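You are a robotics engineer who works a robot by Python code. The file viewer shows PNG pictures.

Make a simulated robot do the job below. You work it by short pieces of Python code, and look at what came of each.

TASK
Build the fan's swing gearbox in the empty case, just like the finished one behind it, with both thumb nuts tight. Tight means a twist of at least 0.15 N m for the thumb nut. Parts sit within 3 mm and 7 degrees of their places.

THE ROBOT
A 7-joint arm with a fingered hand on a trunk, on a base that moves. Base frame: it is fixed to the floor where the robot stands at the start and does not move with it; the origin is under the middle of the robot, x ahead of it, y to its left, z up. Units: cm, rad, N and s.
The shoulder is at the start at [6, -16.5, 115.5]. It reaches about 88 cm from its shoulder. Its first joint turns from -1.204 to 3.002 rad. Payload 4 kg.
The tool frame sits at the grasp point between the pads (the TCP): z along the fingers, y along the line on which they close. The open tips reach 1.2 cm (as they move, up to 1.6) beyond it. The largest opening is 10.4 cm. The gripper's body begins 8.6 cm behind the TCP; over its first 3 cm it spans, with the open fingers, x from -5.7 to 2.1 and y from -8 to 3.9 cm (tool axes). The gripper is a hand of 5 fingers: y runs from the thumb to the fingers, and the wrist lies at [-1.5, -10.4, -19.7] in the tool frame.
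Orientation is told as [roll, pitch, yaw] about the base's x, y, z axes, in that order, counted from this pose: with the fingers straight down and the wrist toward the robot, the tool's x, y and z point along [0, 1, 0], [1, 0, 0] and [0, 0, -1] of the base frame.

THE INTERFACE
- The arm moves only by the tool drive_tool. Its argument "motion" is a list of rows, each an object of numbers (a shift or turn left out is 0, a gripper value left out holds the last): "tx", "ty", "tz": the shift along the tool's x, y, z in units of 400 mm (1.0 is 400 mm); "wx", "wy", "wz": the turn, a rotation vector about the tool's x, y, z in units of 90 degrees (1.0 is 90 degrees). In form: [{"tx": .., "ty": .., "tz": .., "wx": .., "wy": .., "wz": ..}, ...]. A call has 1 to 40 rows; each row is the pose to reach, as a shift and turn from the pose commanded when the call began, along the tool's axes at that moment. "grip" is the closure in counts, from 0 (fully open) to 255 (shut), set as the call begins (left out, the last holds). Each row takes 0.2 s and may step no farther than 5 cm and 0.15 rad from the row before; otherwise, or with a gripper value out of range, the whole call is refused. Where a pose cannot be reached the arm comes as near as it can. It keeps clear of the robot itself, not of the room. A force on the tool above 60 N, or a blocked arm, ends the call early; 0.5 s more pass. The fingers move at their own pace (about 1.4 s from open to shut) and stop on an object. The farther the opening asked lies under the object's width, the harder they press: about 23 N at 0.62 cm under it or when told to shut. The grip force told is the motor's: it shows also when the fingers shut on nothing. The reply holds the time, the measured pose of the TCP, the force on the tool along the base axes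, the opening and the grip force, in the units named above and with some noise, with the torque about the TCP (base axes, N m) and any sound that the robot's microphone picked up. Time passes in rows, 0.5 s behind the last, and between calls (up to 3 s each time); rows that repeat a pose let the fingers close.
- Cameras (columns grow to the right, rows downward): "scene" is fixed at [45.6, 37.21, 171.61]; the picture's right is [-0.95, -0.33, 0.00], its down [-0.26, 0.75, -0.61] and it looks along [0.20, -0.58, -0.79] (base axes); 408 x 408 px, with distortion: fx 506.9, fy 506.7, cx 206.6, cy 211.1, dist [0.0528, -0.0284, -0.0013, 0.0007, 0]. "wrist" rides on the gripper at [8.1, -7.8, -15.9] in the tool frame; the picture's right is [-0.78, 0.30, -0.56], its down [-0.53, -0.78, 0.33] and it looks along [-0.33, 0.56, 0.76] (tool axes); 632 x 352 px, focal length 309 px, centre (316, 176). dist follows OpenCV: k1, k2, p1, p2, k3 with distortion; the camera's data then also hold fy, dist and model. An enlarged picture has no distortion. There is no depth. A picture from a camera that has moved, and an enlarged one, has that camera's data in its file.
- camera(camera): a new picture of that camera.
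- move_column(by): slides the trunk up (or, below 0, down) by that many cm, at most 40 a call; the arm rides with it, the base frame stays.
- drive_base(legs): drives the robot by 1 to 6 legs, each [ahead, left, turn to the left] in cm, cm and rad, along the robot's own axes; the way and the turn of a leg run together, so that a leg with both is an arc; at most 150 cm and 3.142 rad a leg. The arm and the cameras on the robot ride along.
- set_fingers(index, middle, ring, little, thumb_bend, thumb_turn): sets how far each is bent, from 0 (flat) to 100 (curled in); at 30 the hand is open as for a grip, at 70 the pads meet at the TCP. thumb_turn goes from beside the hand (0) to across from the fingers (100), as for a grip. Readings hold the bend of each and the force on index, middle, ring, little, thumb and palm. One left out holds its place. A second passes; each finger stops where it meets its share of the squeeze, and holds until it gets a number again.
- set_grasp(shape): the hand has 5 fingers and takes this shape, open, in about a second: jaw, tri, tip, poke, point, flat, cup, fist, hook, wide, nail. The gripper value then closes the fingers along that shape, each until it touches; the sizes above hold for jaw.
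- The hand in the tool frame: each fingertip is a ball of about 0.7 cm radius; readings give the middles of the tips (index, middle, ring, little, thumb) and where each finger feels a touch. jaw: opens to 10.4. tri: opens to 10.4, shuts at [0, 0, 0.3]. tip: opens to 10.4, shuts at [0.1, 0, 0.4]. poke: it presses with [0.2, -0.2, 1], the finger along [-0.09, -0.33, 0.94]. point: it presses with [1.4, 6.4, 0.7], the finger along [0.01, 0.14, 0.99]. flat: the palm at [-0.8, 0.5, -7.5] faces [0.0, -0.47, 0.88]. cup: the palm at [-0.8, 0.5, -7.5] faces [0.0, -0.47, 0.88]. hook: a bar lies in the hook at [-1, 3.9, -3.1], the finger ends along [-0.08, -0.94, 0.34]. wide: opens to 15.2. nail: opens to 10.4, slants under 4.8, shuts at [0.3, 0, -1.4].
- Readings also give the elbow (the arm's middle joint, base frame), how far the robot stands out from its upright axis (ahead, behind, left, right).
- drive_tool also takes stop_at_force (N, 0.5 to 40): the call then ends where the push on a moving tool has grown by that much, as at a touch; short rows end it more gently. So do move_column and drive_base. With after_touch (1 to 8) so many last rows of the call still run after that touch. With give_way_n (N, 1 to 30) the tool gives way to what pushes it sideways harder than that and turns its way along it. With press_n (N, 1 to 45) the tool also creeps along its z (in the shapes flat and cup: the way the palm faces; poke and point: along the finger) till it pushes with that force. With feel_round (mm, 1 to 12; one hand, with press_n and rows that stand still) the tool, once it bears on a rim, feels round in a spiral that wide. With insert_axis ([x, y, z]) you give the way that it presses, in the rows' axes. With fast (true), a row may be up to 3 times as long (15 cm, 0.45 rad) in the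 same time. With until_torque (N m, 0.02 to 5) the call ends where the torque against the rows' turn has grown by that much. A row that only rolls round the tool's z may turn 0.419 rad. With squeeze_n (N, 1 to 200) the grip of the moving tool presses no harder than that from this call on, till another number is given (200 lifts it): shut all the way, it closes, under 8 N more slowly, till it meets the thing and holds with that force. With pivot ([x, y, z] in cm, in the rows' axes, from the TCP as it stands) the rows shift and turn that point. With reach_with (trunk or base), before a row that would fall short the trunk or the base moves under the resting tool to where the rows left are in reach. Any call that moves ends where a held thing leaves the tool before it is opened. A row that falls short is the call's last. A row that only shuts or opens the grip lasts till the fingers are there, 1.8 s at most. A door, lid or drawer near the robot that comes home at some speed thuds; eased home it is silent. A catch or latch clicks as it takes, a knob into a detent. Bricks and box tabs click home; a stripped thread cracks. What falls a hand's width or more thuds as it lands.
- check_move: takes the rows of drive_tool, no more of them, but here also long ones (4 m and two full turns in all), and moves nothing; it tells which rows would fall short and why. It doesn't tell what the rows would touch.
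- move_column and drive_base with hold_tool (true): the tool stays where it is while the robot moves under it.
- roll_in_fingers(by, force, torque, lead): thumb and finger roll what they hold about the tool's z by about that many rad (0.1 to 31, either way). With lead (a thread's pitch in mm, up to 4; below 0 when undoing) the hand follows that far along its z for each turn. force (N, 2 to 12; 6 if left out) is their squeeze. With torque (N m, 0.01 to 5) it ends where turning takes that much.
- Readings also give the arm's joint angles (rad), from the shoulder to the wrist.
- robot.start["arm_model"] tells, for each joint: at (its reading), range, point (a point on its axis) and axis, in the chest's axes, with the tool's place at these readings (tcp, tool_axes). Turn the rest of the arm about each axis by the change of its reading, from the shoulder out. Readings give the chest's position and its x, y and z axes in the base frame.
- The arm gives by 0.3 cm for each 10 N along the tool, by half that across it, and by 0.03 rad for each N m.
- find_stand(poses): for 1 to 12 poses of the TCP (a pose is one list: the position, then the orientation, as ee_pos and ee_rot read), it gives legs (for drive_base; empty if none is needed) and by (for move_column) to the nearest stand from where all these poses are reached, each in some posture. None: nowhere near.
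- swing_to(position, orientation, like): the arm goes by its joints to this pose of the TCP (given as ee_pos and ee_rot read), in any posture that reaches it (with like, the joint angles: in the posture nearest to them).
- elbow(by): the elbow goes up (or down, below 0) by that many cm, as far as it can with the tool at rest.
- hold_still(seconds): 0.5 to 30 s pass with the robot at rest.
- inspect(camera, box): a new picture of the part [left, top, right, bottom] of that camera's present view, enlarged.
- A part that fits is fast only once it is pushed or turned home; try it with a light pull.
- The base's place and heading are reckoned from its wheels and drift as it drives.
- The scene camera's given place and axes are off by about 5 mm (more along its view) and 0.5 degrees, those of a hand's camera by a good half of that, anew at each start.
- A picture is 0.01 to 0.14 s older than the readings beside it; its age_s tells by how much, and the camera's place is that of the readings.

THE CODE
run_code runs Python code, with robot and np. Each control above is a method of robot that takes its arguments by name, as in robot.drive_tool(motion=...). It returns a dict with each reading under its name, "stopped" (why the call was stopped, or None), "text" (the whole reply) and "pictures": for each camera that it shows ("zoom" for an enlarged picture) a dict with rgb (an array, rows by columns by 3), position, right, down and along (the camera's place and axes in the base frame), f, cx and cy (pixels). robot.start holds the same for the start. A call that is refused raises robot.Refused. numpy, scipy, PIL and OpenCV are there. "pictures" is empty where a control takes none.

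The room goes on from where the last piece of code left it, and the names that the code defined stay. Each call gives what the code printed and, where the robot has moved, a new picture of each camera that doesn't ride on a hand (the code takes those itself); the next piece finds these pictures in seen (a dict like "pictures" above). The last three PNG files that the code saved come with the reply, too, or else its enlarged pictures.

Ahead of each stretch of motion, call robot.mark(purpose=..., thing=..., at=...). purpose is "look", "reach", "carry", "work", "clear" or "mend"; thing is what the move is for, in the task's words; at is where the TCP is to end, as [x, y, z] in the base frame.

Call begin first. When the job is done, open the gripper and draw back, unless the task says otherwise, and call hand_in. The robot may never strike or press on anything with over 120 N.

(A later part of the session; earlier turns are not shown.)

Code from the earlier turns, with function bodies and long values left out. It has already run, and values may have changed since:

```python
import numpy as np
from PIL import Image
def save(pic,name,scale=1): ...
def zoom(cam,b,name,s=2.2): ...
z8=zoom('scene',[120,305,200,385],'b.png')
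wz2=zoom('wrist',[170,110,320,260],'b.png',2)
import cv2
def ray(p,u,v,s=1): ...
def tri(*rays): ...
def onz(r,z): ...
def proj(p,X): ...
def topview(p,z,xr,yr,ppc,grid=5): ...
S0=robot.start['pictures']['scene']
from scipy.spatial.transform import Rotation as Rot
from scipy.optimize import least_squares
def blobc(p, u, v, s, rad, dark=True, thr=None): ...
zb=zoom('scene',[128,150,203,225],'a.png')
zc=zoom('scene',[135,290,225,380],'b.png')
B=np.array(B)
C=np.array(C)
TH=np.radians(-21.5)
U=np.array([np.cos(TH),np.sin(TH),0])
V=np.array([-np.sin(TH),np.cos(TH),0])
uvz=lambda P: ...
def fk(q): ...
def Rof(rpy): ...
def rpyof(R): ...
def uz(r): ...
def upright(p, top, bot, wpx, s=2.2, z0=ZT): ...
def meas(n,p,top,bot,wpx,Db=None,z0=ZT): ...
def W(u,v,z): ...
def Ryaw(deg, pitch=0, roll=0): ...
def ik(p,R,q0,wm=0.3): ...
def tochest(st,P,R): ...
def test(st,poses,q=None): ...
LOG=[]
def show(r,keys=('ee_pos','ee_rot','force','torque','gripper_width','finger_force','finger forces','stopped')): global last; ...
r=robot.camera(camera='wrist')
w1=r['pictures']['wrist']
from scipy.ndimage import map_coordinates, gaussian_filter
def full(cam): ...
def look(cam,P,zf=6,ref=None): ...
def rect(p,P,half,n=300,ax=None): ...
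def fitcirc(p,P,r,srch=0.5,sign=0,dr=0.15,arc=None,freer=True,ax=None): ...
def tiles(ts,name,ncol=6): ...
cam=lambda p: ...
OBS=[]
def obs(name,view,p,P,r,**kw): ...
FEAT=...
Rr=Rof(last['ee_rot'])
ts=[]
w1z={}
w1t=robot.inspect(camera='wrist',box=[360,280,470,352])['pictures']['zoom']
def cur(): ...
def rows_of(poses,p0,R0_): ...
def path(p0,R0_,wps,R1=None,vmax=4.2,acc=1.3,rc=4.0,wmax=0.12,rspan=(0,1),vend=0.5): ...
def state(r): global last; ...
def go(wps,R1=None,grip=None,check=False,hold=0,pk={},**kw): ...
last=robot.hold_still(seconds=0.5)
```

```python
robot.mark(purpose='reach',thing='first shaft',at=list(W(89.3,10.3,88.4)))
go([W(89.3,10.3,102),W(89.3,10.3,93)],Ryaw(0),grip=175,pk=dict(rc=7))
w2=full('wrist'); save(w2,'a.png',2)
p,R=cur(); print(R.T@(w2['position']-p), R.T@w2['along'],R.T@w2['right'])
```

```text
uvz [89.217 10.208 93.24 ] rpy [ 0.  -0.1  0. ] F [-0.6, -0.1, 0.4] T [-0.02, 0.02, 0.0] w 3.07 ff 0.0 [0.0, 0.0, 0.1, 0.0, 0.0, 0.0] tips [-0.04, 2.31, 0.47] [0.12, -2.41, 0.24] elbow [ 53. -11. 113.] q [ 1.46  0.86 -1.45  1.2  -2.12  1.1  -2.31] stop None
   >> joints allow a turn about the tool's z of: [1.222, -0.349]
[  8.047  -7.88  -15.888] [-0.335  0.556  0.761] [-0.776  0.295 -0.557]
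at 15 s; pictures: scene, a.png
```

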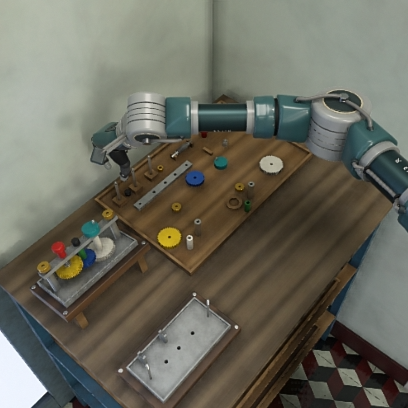

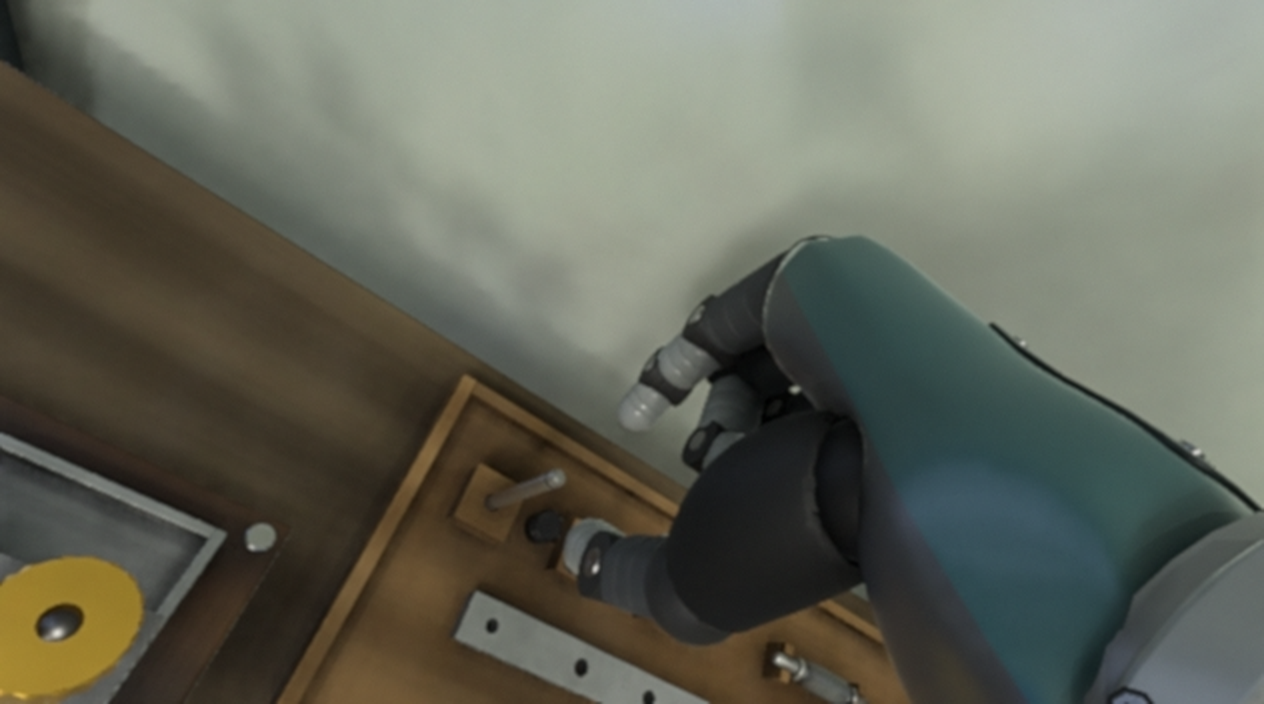

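```python
ts=[]
for i in range(5): ts.append(obs(f'b{i}','S',zb,B[i],0.27 if i in(0,4) else 0.34,sign=1))
for i in range(2):
    z=look('wrist',B[i],ref=w2); ts.append(obs(f'b{i}','w2',z,B[i],0.27 if i in(0,4) else 0.34,sign=1,srch=1.2))
for n in ('rvBL','rvFL','rvFR'):
    P,rr,sg=FEAT[n]; z=look('scene',P); ts.append(obs(n,'S',z,P,0.38,sign=sg,srch=1.0))
tiles(ts,'a.png')
w2s=look('wrist',W(89.3,10.3,89),zf=2.6,ref=w2); save(w2s,'b.png',2)
s2=look('scene',W(89.8,10,91)); save(s2,'c.png',2.2)
p,R=cur()
for k in range(4):
    w=full('wrist'); print(R.T@(w['position']-p), R.T@w['along'],R.T@w['right'])
```

```text
S b0       [85.752  7.67  82.8  ] r 0.283 e 0.002
S b1       [85.747  3.235 82.8  ] r 0.353 e 0.002
S b2       [85.743 -0.501 82.8  ] r 0.354 e 0.002
S b3       [85.738 -3.831 82.8  ] r 0.354 e 0.002
S b4       [85.733 -7.771 82.8  ] r 0.283 e 0.002
w2 b0       [85.027  8.189 82.8  ] r 0.297 e 0.001
w2 b1       [84.986  3.607 82.8  ] r 0.369 e 0.002
S rvBL     [61.018 36.771 84.1  ] r 0.371 e 0.004
S rvFL     [49.577 36.423 84.1  ] r 0.307 e 0.013
S rvFR     [50.741 17.291 84.1  ] r 0.352 e 0.007
[  8.047  -7.88  -15.888] [-0.335  0.556  0.761] [-0.776  0.295 -0.557]
[  8.047  -7.88  -15.888] [-0.335  0.556  0.761] [-0.776  0.295 -0.557]
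[  8.047  -7.88  -15.888] [-0.335  0.556  0.761] [-0.776  0.295 -0.557]
[  8.047  -7.88  -15.888] [-0.335  0.556  0.761] [-0.776  0.295 -0.557]
at 15 s; pictures: a.png, b.png, c.png
```

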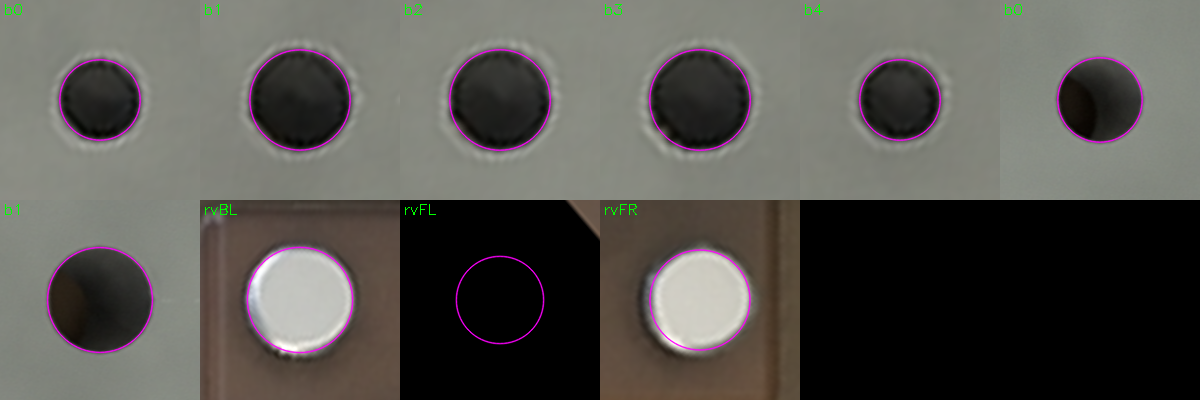

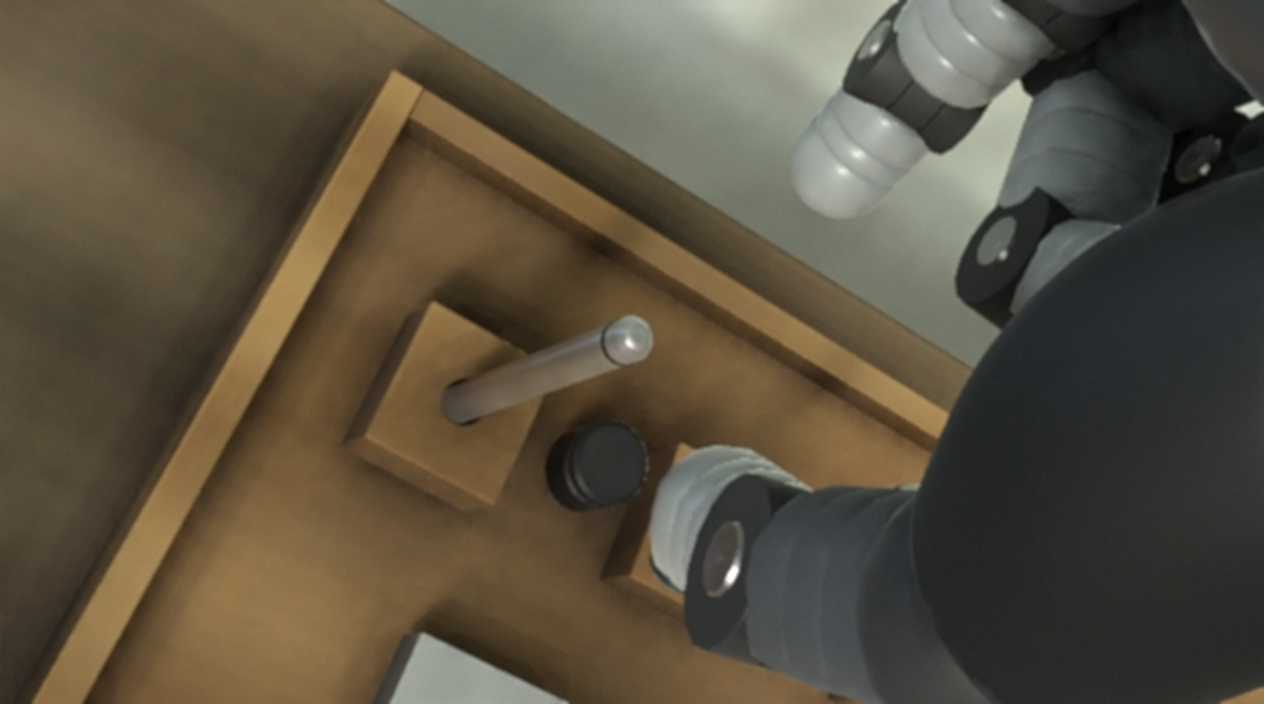

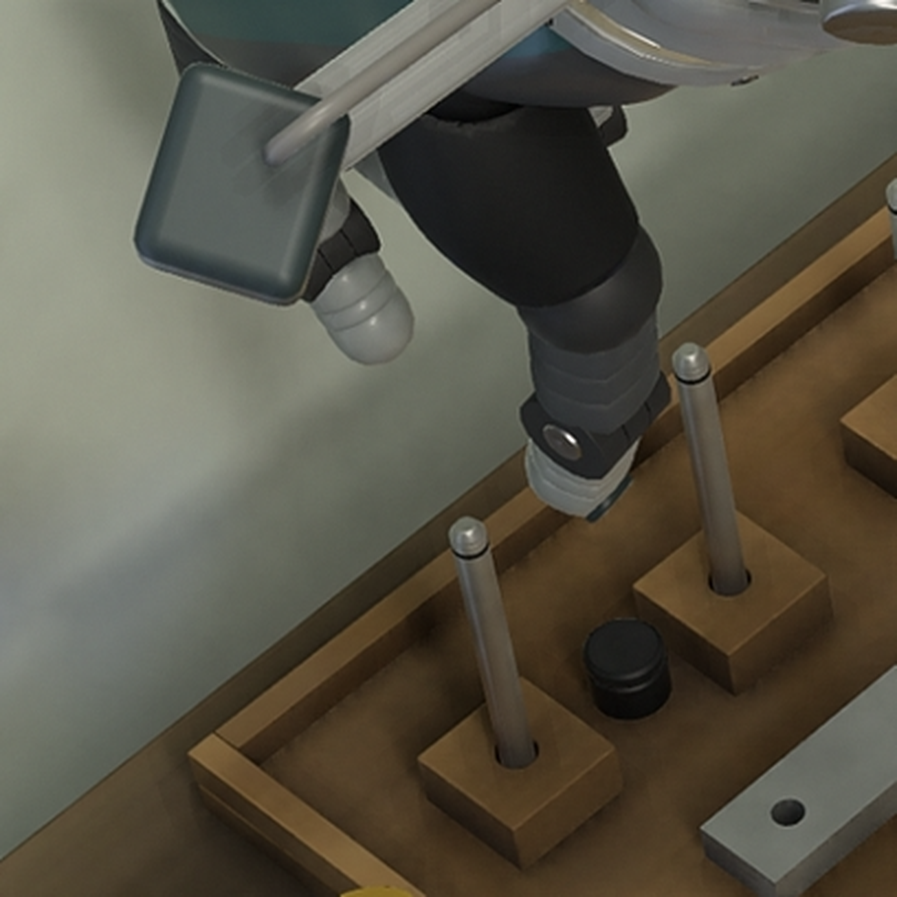

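```python
OBS[:]=[o for o in OBS if not(o[0]=='rvFL' and o[1]=='S')]
p,R=cur(); tipT=np.array(last['fingertips'][0]); tipW=p+R@tipT
print('pred wrist',proj(w2s,tipW)*2,'scene',proj(s2,tipW)*2.2)
def ball(pc,uv,s,P,r,a0,span=170):
    o,d=ray(pc,*uv,s); X=o+d*np.linalg.norm(P-o); a=np.cross(pc['down'],d); a/=np.linalg.norm(a); b=np.cross(d,a)
    c,rr,e,t=fitcirc(pc,X,r,srch=0.1,arc=(a0-span/2,a0+span/2),ax=(a,b)); print('ball',rr,e,proj(pc,c)*s); return proj(pc,c),t
ts=[]
uv,t=ball(w2s,(840,172),2,tipW,0.62,130); ts.append(t); TIPOBS=[('w',cam(w2s),uv,tipW,p,R)]
uv,t=ball(s2,(372,322),2.2,tipW,0.62,60); ts.append(t); TIPOBS.append(('S',cam(s2),uv,tipW,p,R))
# groove ring / top of the shaft as small discs
w2t=look('wrist',W(89.3,10.3,89.8),ref=w2); save(w2t,'b.png',2)
s2t=s2
tiles(ts,'a.png')
```

```text
pred wrist [840.505 153.332] scene [353.65  331.772]
ball 0.6005278066783857 0.0056599769932185184 [839.088 170.152]
ball 0.6593986563745773 0.00284467389214782 [371.602 323.26 ]
at 15 s; pictures: b.png, a.png
```

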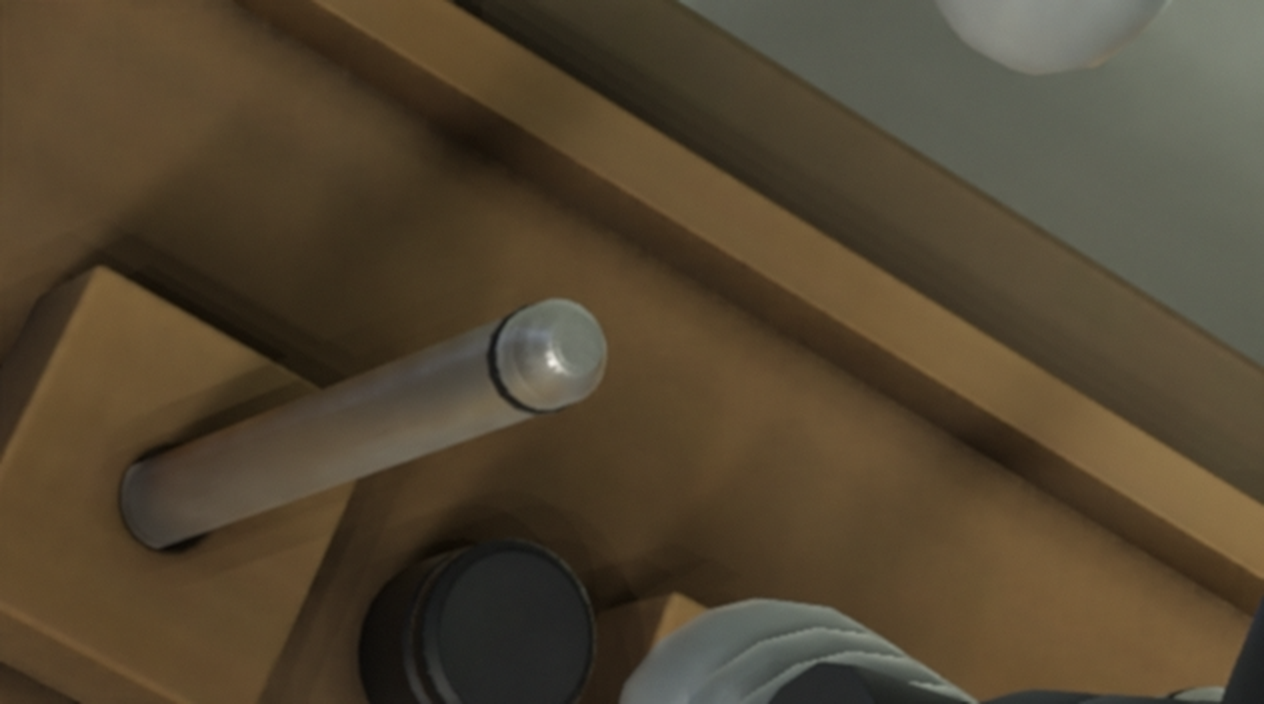

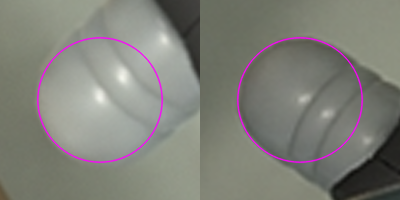

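```python
def addpx(n,view,pc,uv,s,sig=1.0): OBS.append((n,view,cam(pc),(np.array(uv,float)+.5)/s-.5,sig))
for n,(pw,a),b in [('sh0top',(w2t,(577,347)),(467,527)),('sh0hole',(w2t,(168,497)),(517,754)),('blacktop',(w2t,(515,632)),(624,650)),('traycorner',(w2s,(394,71)),(187,754)),('blkBL',(w2s,(435,301)),(418,764)),('blkFL',(w2s,(357,437)),(517,831)),('blkFR',(w2s,(494,501)),(616,750)),('brBL',(w2s,(421,632)),(701,829))]:
    addpx(n,'w2',pw,a,2); addpx(n,'S',s2,b,2.2)
CT=np.array([8.047,-7.88,-15.888]); p,R=cur()
CR=R.T@np.stack([w2['right'],w2['down'],w2['along']],1)   # camera axes in the tool frame
def camR(c): return np.stack([c['right'],c['down'],c['along']],1)
def mk(c,pos,M): d=dict(c); d['position']=pos; d['right'],d['down'],d['along']=M.T; return d
def corr(c,view,x):
    M=camR(c); pos=np.array(c['position'])
    if view=='S': return mk(c,pos+x[0:3],Rot.from_rotvec(x[3:6]).as_matrix()@M)
    pos=pos+M@x[6:9]; M=M@Rot.from_rotvec(x[9:12]).as_matrix()
    if view=='w0':
        Z=Rot.from_euler('z',x[14]).as_matrix(); pos=Z@pos+np.r_[x[12:14],0]; M=Z@M
    return mk(c,pos,M)
XC=np.zeros(15); PTS={}
VIEWN={}
def BA(verbose=True):
    global XC
    names=sorted({o[0] for o in OBS}); views=sorted({o[1] for o in OBS}-{'S','w0'})
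    for n in names:
        if n not in PTS:
            rs=[ray(corr(o[2],o[1],XC),*o[3]) for o in OBS if o[0]==n]
            PTS[n]=tri(*rs)[0] if len(rs)>1 else onz(rs[0],83.7)
    nv=len(views)
    def f(x,lab=None):
        VN={v:x[15+6*i:21+6*i] for i,v in enumerate(views)}; P={n:x[15+6*nv+3*i:18+6*nv+3*i] for i,n in enumerate(names)}; out=[]
        for o in OBS:
            c=corr(o[2],o[1],x)
            if o[1] in VN: c=mk(c,c['position']+VN[o[1]][:3],Rot.from_rotvec(VN[o[1]][3:]).as_matrix()@camR(c))
            e=proj(c,P[o[0]])-o[3]; sg=o[4] if len(o)>4 else 0.5
            out+=list(e/sg)
            if lab is not None: lab.append((o[0],o[1],np.round(e,1)))
        for v,c,uv,X,_,_ in TIPOBS:
            cc=corr(c,v,x); e=(proj(cc,X)-uv)/c['f']*np.linalg.norm(X-c['position']); out+=list(e/0.06)
            if lab is not None: lab.append(('tip',v,np.round(e,2)))
        out+=list(x[0:3]/[1.0,1.0,0.6])+list(x[3:6]/[0.009,0.009,0.013])+list(x[6:9]/0.25)+list(x[9:12]/0.005)+list(x[12:14]/0.7)+[x[14]/0.01]
        for v in views: out+=list(VN[v][:3]/0.02)+list(VN[v][3:]/0.001)
        for grp,sp in ((['h1','h2','h3'],[3.3,3.7]),([f'b{i}' for i in range(5)],[4.4,3.7,3.3,3.9])):
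            for i,s_ in enumerate(sp): out+=[(np.linalg.norm(P[grp[i]]-P[grp[i+1]])-s_)/0.01,(P[grp[i]][2]-P[grp[i+1]][2])/0.005]
        for a,b in LEVEL:
            if a in P and b in P: out.append((P[a][2]-P[b][2])/0.015)
        return np.array(out)
    x0=np.r_[XC,np.zeros(6*nv),np.concatenate([PTS[n] for n in names])]
    s=least_squares(f,x0,loss='soft_l1',x_scale='jac'); x=s.x; XC=x[:15]
    for i,n in enumerate(names): PTS[n]=x[15+6*nv+3*i:18+6*nv+3*i]
    for i,v in enumerate(views): VIEWN[v]=x[15+6*i:21+6*i]
    sd=np.sqrt(np.diag(np.linalg.pinv(s.jac.T@s.jac)))
    print('cost',s.cost,'\nscene',XC[:6],'\nwrist',XC[6:12],'+-',sd[6:12],'\nw0',XC[12:])
    if verbose:
        for i,n in enumerate(names): print(n,uvz(PTS[n]),sd[15+6*nv+3*i:18+6*nv+3*i])
        lab=[];f(x,lab); print([l for l in lab if np.abs(l[2]).max()>1.0 or l[0]=='tip'])
LEVEL=[('rvBL','rvFL'),('rvBL','rvBR'),('rvBR','rvFR'),('blkBL','blkFL'),('blkFL','blkFR'),('blkFL','sh0hole'),('brBL','b0')]
BA()
```

```text
cost 9.126371837450135 
scene [-0.801  0.17   0.832  0.006 -0.005  0.004] 
wrist [-0.037 -0.101  0.251  0.003  0.002 -0.007] +- [0.083 0.086 0.356 0.003 0.003 0.004] 
w0 [0.031 0.121 0.   ]
b0 [85.153  8.512 83.756] [0.144 0.192 0.281]
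b1 [85.144  4.11  83.756] [0.137 0.191 0.281]
b2 [85.137  0.408 83.756] [0.132 0.19  0.281]
b3 [85.131 -2.893 83.756] [0.127 0.189 0.281]
b4 [85.123 -6.794 83.757] [0.123 0.187 0.281]
blacktop [89.714  7.934 83.951] [0.145 0.214 0.315]
blkBL [90.556 11.924 84.028] [0.155 0.209 0.296]
blkFL [88.113 11.996 84.03 ] [0.154 0.211 0.295]
blkFR [88.194  9.593 84.029] [0.148 0.204 0.296]
brBL [86.051  9.722 83.755] [0.148 0.196 0.282]
h1 [55.574 31.035 84.817] [0.215 0.192 0.327]
h2 [55.586 27.737 84.817] [0.208 0.194 0.327]
h3 [55.597 24.038 84.817] [0.199 0.195 0.327]
rvBL [60.744 37.261 84.201] [0.228 0.192 0.334]
rvBR [60.832 17.659 84.2  ] [0.179 0.213 0.334]
rvFL [50.357 37.219 84.2  ] [0.226 0.183 0.334]
rvFR [50.422 17.637 84.199] [0.185 0.212 0.335]
sh0hole [89.354 10.755 84.031] [0.149 0.204 0.296]
sh0top [89.382 10.691 89.892] [0.147 0.213 0.316]
traycorner [93.804 14.265 83.789] [0.177 0.226 0.332]
[('blkBL', 'S', array([ 0. , -1.6])), ('blkFL', 'w2', array([1.5, 0.5])), ('blkFL', 'S', array([-1.2,  2.7])), ('tip', 'w', array([ 0.  , -0.03])), ('tip', 'S', array([0.01, 0.01]))]
at 15 s; pictures: none, as the robot has not moved
```

```python
def cw(pc):  # corrected picture
    d=corr(pc,'w',XC); return d
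def cs(pc): return corr(pc,'S',XC)
def wl(P,zf=6):
    p,R=cur(); ref=mk(w2,p+R@CT,R@CR); ref=cw(ref)
    return cw(look('wrist',P,zf,ref=ref))
def sl(P,zf=6): return cs(look('scene',P,zf,ref=cs(S0)))
def draw(pc,items,name,s=2):
    im=cv2.resize(pc['rgb'],None,fx=s,fy=s,interpolation=cv2.INTER_CUBIC)
    f=lambda X:((proj(pc,X)+.5)*s-.5)
    for it in items:
        if it[0]=='c':
            th=np.linspace(0,2*np.pi,49); X=it[1]+it[2]*(np.cos(th)[:,None]*U+np.sin(th)[:,None]*V)
            cv2.polylines(im,[np.round(f(X)*16).astype(np.int32)],True,it[3] if len(it)>3 else (255,0,255),1,cv2.LINE_AA,4)
        elif it[0]=='l': cv2.polylines(im,[np.round(f(np.array(it[1]))*16).astype(np.int32)],False,it[2] if len(it)>2 else (0,255,0),1,cv2.LINE_AA,4)
        else: u,v=f(it[1]); cv2.drawMarker(im,(int(round(u)),int(round(v))),it[2] if len(it)>2 else (255,0,0),cv2.MARKER_CROSS,10,1)
    if name: Image.fromarray(im).save(name)
    return im
def tipitems():
    p,R=cur(); a,b=[p+R@np.array(last['fingertips'][i]) for i in (0,4)]
    return [('p',a),('p',b),('l',[a,b])]
Z=np.array([0,0,1.])
go([W(89.38,10.64,89.15)],Ryaw(0),grip=195,pk=dict(vmax=1.5))
p,R=cur()
z=wl(p,3.5); draw(z,tipitems()+[('c',PTS['sh0top'],0.15),('c',PTS['sh0top']-1.1*Z,0.3)],'a.png')
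z=sl(p); draw(z,tipitems()+[('c',PTS['sh0top'],0.15),('c',PTS['sh0top']-1.1*Z,0.3)],'b.png');
```

```text
uvz [89.272 10.585 88.92 ] rpy [ 0.1 -0.1  0. ] F [-0.2, 0.7, -0.4] T [0.02, 0.02, 0.01] w 2.14 ff 0.0 [0.1, 0.1, 0.0, 0.0, 0.1, 0.0] tips [0.0, 1.97, 0.39] [-0.06, -1.98, 0.33] elbow [ 53. -10. 112.] q [ 1.39  0.83 -1.47  1.18 -2.15  1.03 -2.27] stop None
   >> joints allow a turn about the tool's z of: [1.222, -0.349]
at 17 s; pictures: scene, a.png, b.png
```

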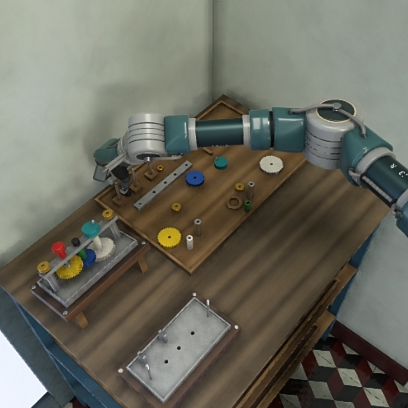

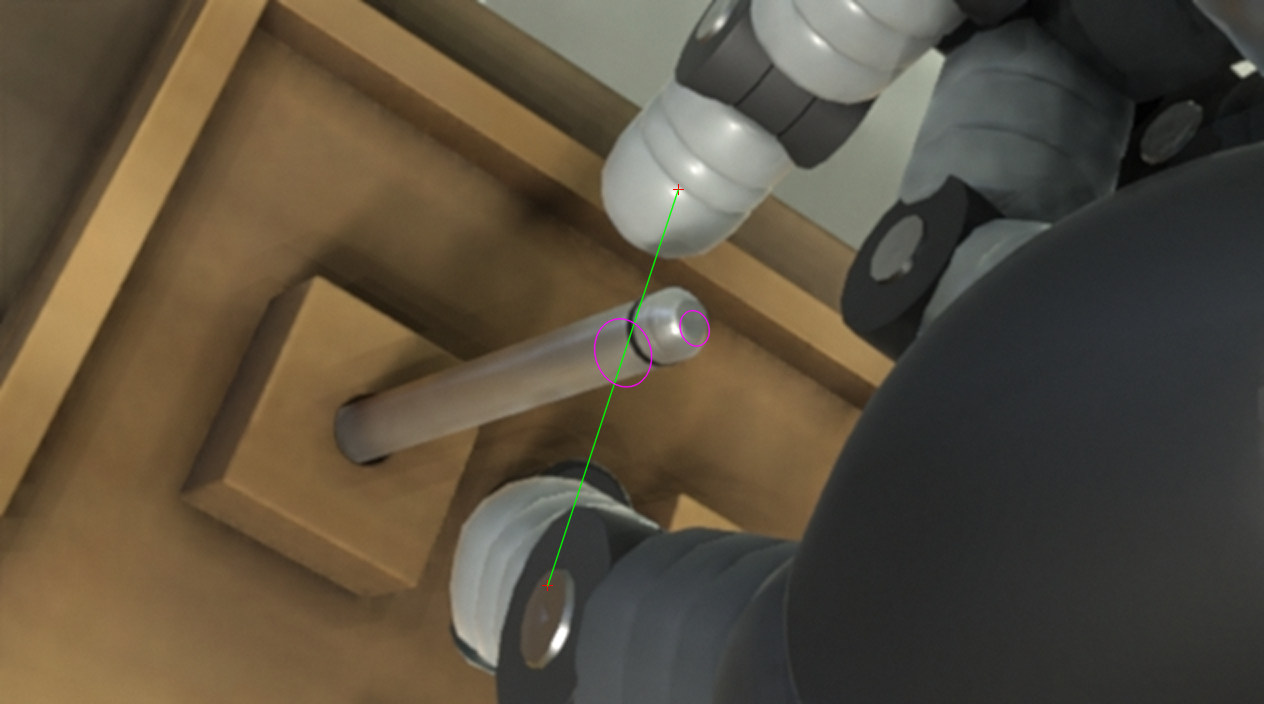

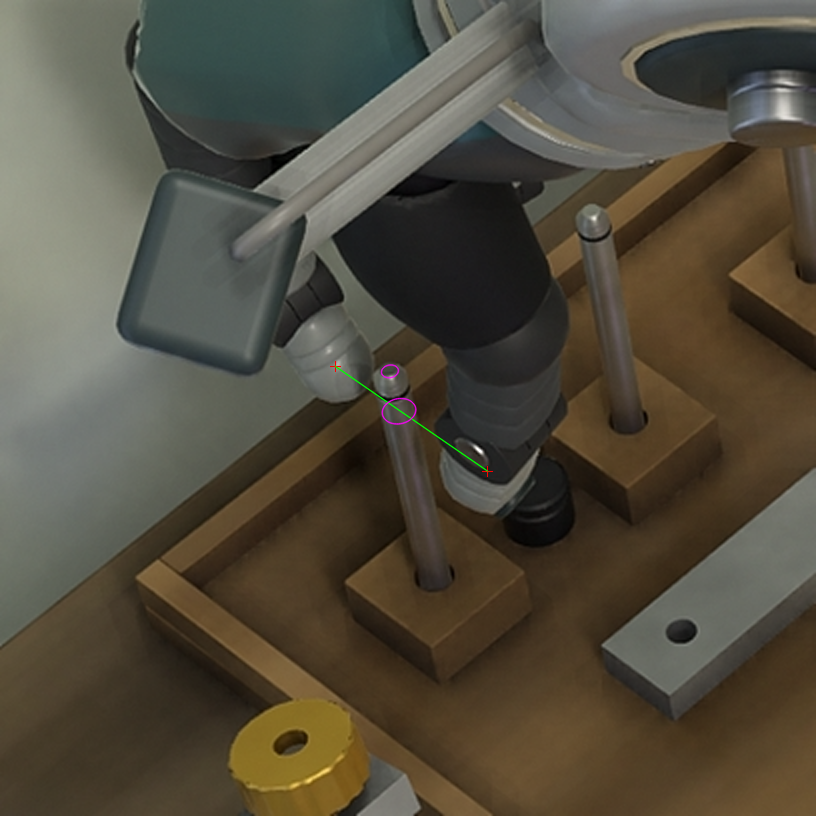

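```python
for l in LOG[-3:]: print(l['t'],l['chest position'],l['robot x, y, heading'],l['trunk travel left (down, up)'])
go([W(89.38,10.69,89.05)],Ryaw(0),grip=255,squeeze_n=12,hold=4)
print(last['text'])
p,R=cur()
z=wl(p,3.5); draw(z,tipitems()+[('c',PTS['sh0top'],0.15),('c',PTS['sh0top']-1.1*Z,0.3)],'a.png')
print(R.T@(full('wrist')['position']-p))
```

```text
10.4 [15.74, 11.06, 115.55] [15.39, 11.59, 0.006] [-65.0, 26.0]
15.4 [15.87, 10.78, 115.67] [15.39, 11.59, 0.006] [-65.0, 26.0]
16.6 [15.88, 10.78, 115.67] [15.39, 11.59, 0.006] [-65.0, 26.0]
uvz [89.432 10.616 89.2  ] rpy [-0.   0.1  0. ] F [0.1, 0.5, 0.6] T [0.0, 0.01, 0.02] w 0.0 ff 12.4 [11.5, 0.0, 0.1, 0.0, 11.5, 0.0] tips [0.31, 0.75, 0.54] [-0.01, -0.69, 0.25] elbow [ 53. -10. 111.] q [ 1.4   0.83 -1.46  1.17 -2.15  1.04 -2.28] stop None
   >> mean force: [-0.24, -0.09, 0.02]
   >> touch: [[0.18, 0.44, 0.54], -, -, -, [0.03, -0.16, 0.33]]
   >> joints allow a turn about the tool's z of: [1.222, -0.349]
t: 18.2
ee_pos: [87.1, -22.9, 89.2]
ee_rot: [0.0, 0.001, -0.375]
force: [0.1, 0.5, 0.6]
mean force: [-0.24, -0.09, 0.02]
torque: [0.0, 0.01, 0.02]
gripper_width: 0.0
finger_force: 12.4
shape: tip
bend: [67.0, 95.0, 97.0, 99.0, 70.0, 100.0]
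finger forces: [11.5, 0.0, 0.1, 0.0, 11.5, 0.0]
fingertips: [[0.31, 0.75, 0.54], [-0.97, -0.39, -5.14], [-2.47, -0.73, -5.93], [-3.63, -0.8, -6.51], [-0.01, -0.69, 0.25]]
touch: [[0.18, 0.44, 0.54], -, -, -, [0.03, -0.16, 0.33]]
joint angles: [1.395, 0.829, -1.464, 1.166, -2.152, 1.037, -2.278]
elbow: [45.57, -28.9, 111.32]
joints allow a turn about the tool's z of: [1.222, -0.349]
trunk travel left (down, up): [-65.0, 26.0]
robot x, y, heading: [15.39, 11.58, 0.006]
stands out: [75.8, 24.0, 24.0, 47.3]
chest position: [15.89, 10.78, 115.67]
chest axes: [[1.0, 0.006, -0.0032], [-0.006, 1.0, 0.0034], [0.0032, -0.0033, 1.0]]
[  8.055  -7.947 -15.932]
at 18 s; pictures: scene, a.png
```

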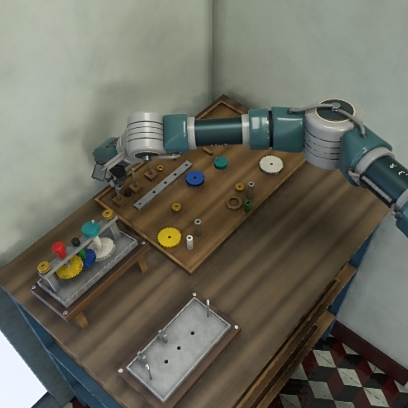

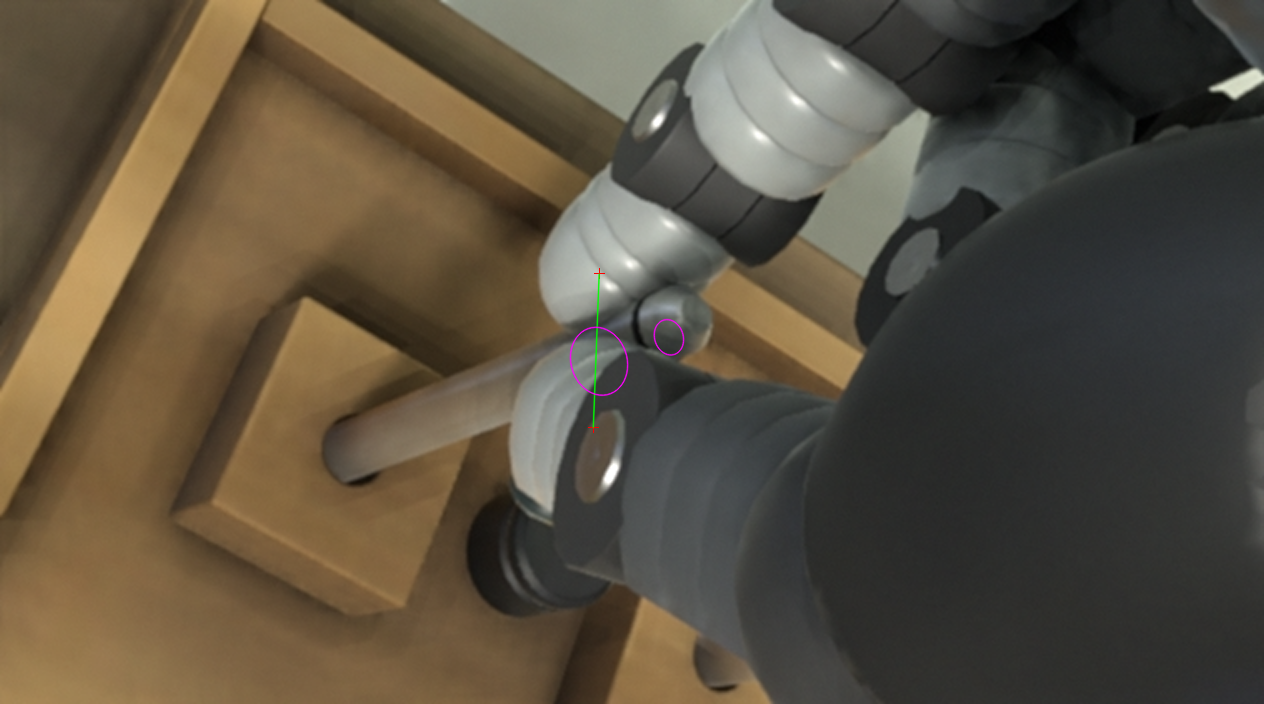

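```python
z=sl(p); draw(z,tipitems()+[('c',PTS['sh0top'],0.15),('c',PTS['sh0hole'],0.3)],'b.png');
H1=PTS['h1'].copy()
robot.mark(purpose='carry',thing='first shaft',at=list(H1+5.3*Z))
wps=[W(89.43,10.62,93),W(87,10.6,100.5),W(68,13,101),H1+15*Z-0.1*U-0.1*V,H1+8*Z-0.1*U-0.1*V]
p0,R0_=cur()
for q,_ in path(p0,R0_,wps,rc=6): print(uvz(q))
go(wps,Ryaw(0),check=True,pk=dict(rc=6))
```

```text
[89.432 10.617 90.34 ]
[89.264 10.618 92.754]
[88.348 10.611 96.333]
[85.892 10.783 99.554]
[ 81.913  11.244 100.611]
[ 77.773  11.766 100.743]
[ 73.633  12.297 100.851]
[ 69.649  13.49  100.892]
[ 66.263  15.897 100.798]
[ 63.691  19.17  100.593]
[ 61.304  22.589 100.368]
[ 58.916  26.007 100.142]
[56.594 29.332 99.273]
[55.476 30.932 96.381]
[55.474 30.935 93.957]
[55.474 30.935 92.817]
16 every row is in reach
fingertips at the last pose, as now bent (base frame): [[63.8, 8.6, 92.2], [62.3, 7.9, 97.8], [61.4, 6.5, 98.6], [60.9, 5.5, 99.2], [62.4, 8.8, 92.4]]
at 18 s; pictures: scene, b.png
```

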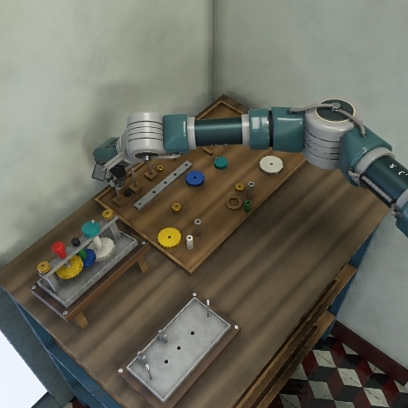

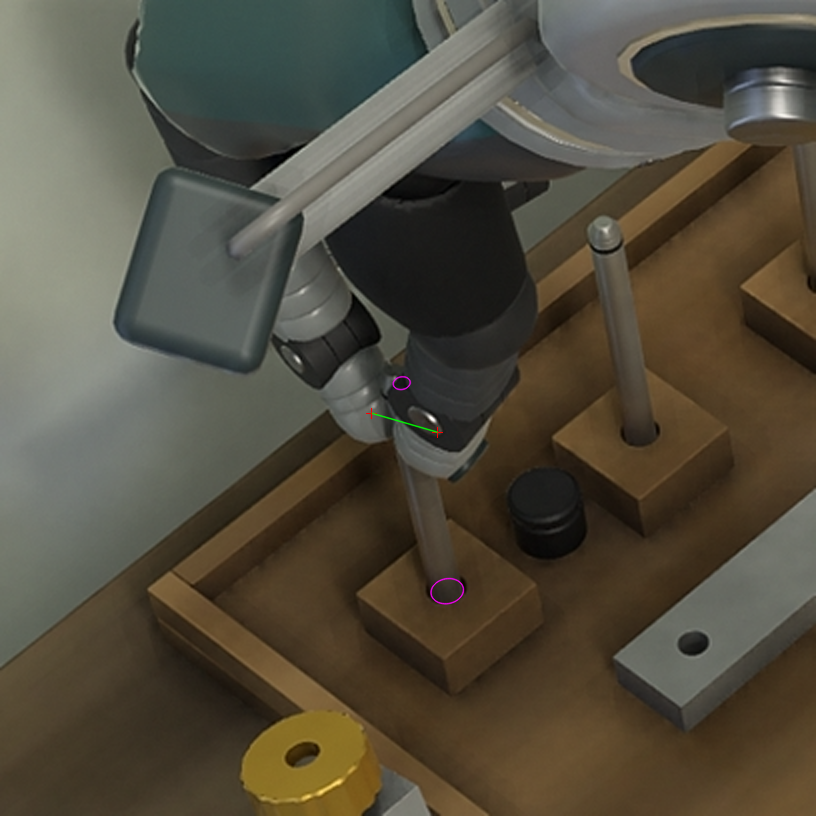

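```python
go(wps,Ryaw(0),pk=dict(rc=6),hold=1)
p,R=cur()
w3=wl(p-3.5*Z,3); draw(w3,tipitems()+[('c',H1,0.34),('l',[p,p-6.3*Z],(255,255,0))],'a.png')
s3=sl(p-4*Z); draw(s3,tipitems()+[('c',H1,0.34),('l',[p,p-6.3*Z],(255,255,0))],'b.png');
```

```text
uvz [55.48  30.861 92.94 ] rpy [-0.3  0.3 -0.2] F [-0.1, -0.1, -0.5] T [0.02, 0.01, 0.02] w 0.0 ff 11.8 [0.1, 0.0, 0.0, 0.0, 0.0, 0.1] tips [0.23, 0.4, 0.33] [0.2, -0.48, 0.17] elbow [ 56.  -0. 115.] q [ 1.52  0.54 -1.66  2.14 -2.26  1.76 -1.19] stop None
   >> joints allow a turn about the tool's z of: [4.712, -1.396]
at 22 s; pictures: scene, a.png, b.png
```

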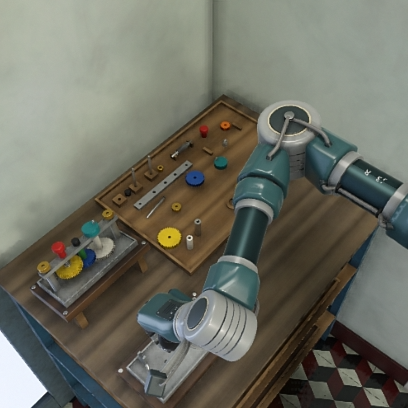

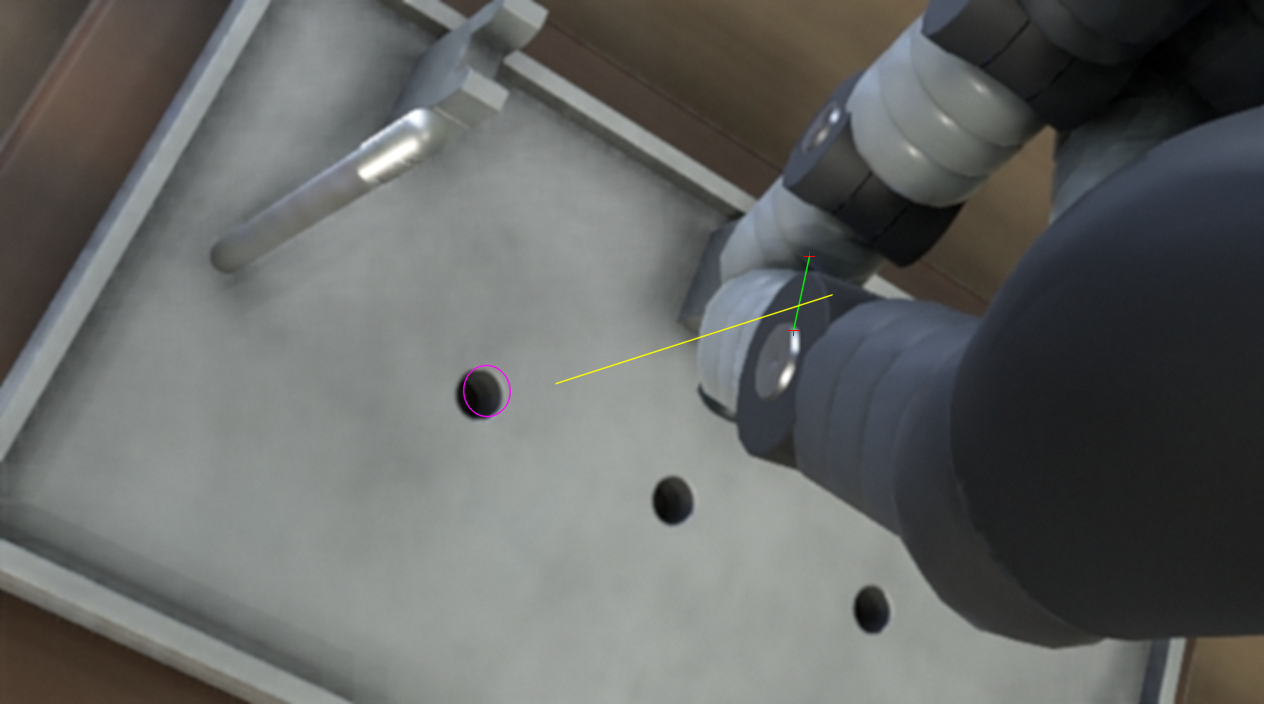

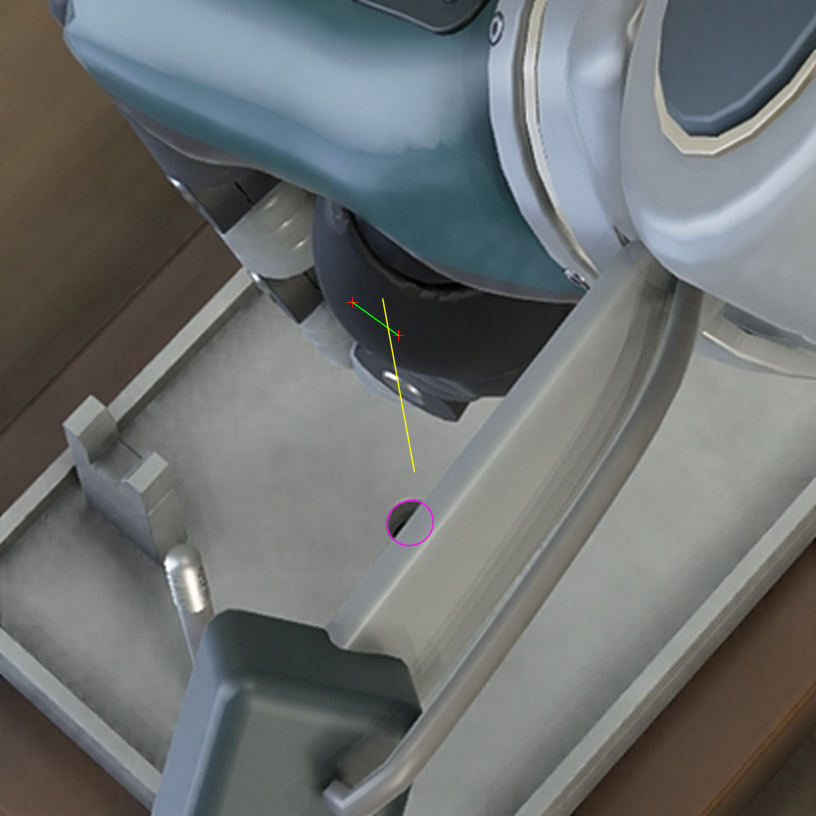

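```python
print(last['text'])
s4=zoom('scene',[105,160,190,245],'a.png')
w3f=full('wrist'); ts=[]
for n in ('h1','h2','h3'):
    z=look('wrist',PTS[n],ref=w3f); ts.append(obs(n,'w3',z,PTS[n],0.34,sign=1))
for n in ('rvBL','rvFL','rvFR'):
    print(n,proj(w3f,PTS[n]))
    z=look('wrist',PTS[n],ref=w3f); ts.append(obs(n,'w3',z,PTS[n],0.38,sign=-1))
tiles(ts,'b.png'); save(w3f,'c.png',2)
```

```text
t: 21.8
ee_pos: [62.93, 8.38, 92.94]
ee_rot: [-0.005, 0.005, -0.378]
force: [-0.1, -0.1, -0.5]
torque: [0.02, 0.01, 0.02]
gripper_width: 0.0
finger_force: 11.8
shape: tip
bend: [70.0, 100.0, 100.0, 100.0, 70.0, 100.0]
finger forces: [0.1, 0.0, 0.0, 0.0, 0.0, 0.1]
fingertips: [[0.23, 0.4, 0.33], [-0.73, -0.33, -5.9], [-2.5, -0.54, -6.53], [-3.71, -0.68, -7.13], [0.2, -0.48, 0.17]]
joint angles: [1.525, 0.538, -1.665, 2.136, -2.258, 1.756, -1.189]
elbow: [51.84, -20.46, 115.44]
joints allow a turn about the tool's z of: [4.712, -1.396]
trunk travel left (down, up): [-65.0, 26.0]
robot x, y, heading: [15.39, 11.58, 0.006]
stands out: [52.0, 24.0, 24.0, 38.7]
chest position: [15.79, 11.04, 116.97]
chest axes: [[1.0, 0.0058, -0.0027], [-0.0058, 1.0, 0.0019], [0.0027, -0.0018, 1.0]]
w3 h1       [55.239 31.121 84.817] r 0.336 e 0.002
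w3 h2       [55.229 27.836 84.817] r 0.334 e 0.003
w3 h3       [55.213 24.149 84.817] r 0.334 e 0.003
rvBL [220.657 161.05 ]
w3 rvBL     [60.45  37.326 84.201] r 0.379 e 0.003
rvFL [149.461 276.664]
w3 rvFL     [50.057 37.346 84.2  ] r 0.379 e 0.004
rvFR [359.25 369.12]
w3 rvFR     [50.784 17.587 84.199] r 0.326 e 0.014
at 22 s; pictures: a.png, b.png, c.png
```

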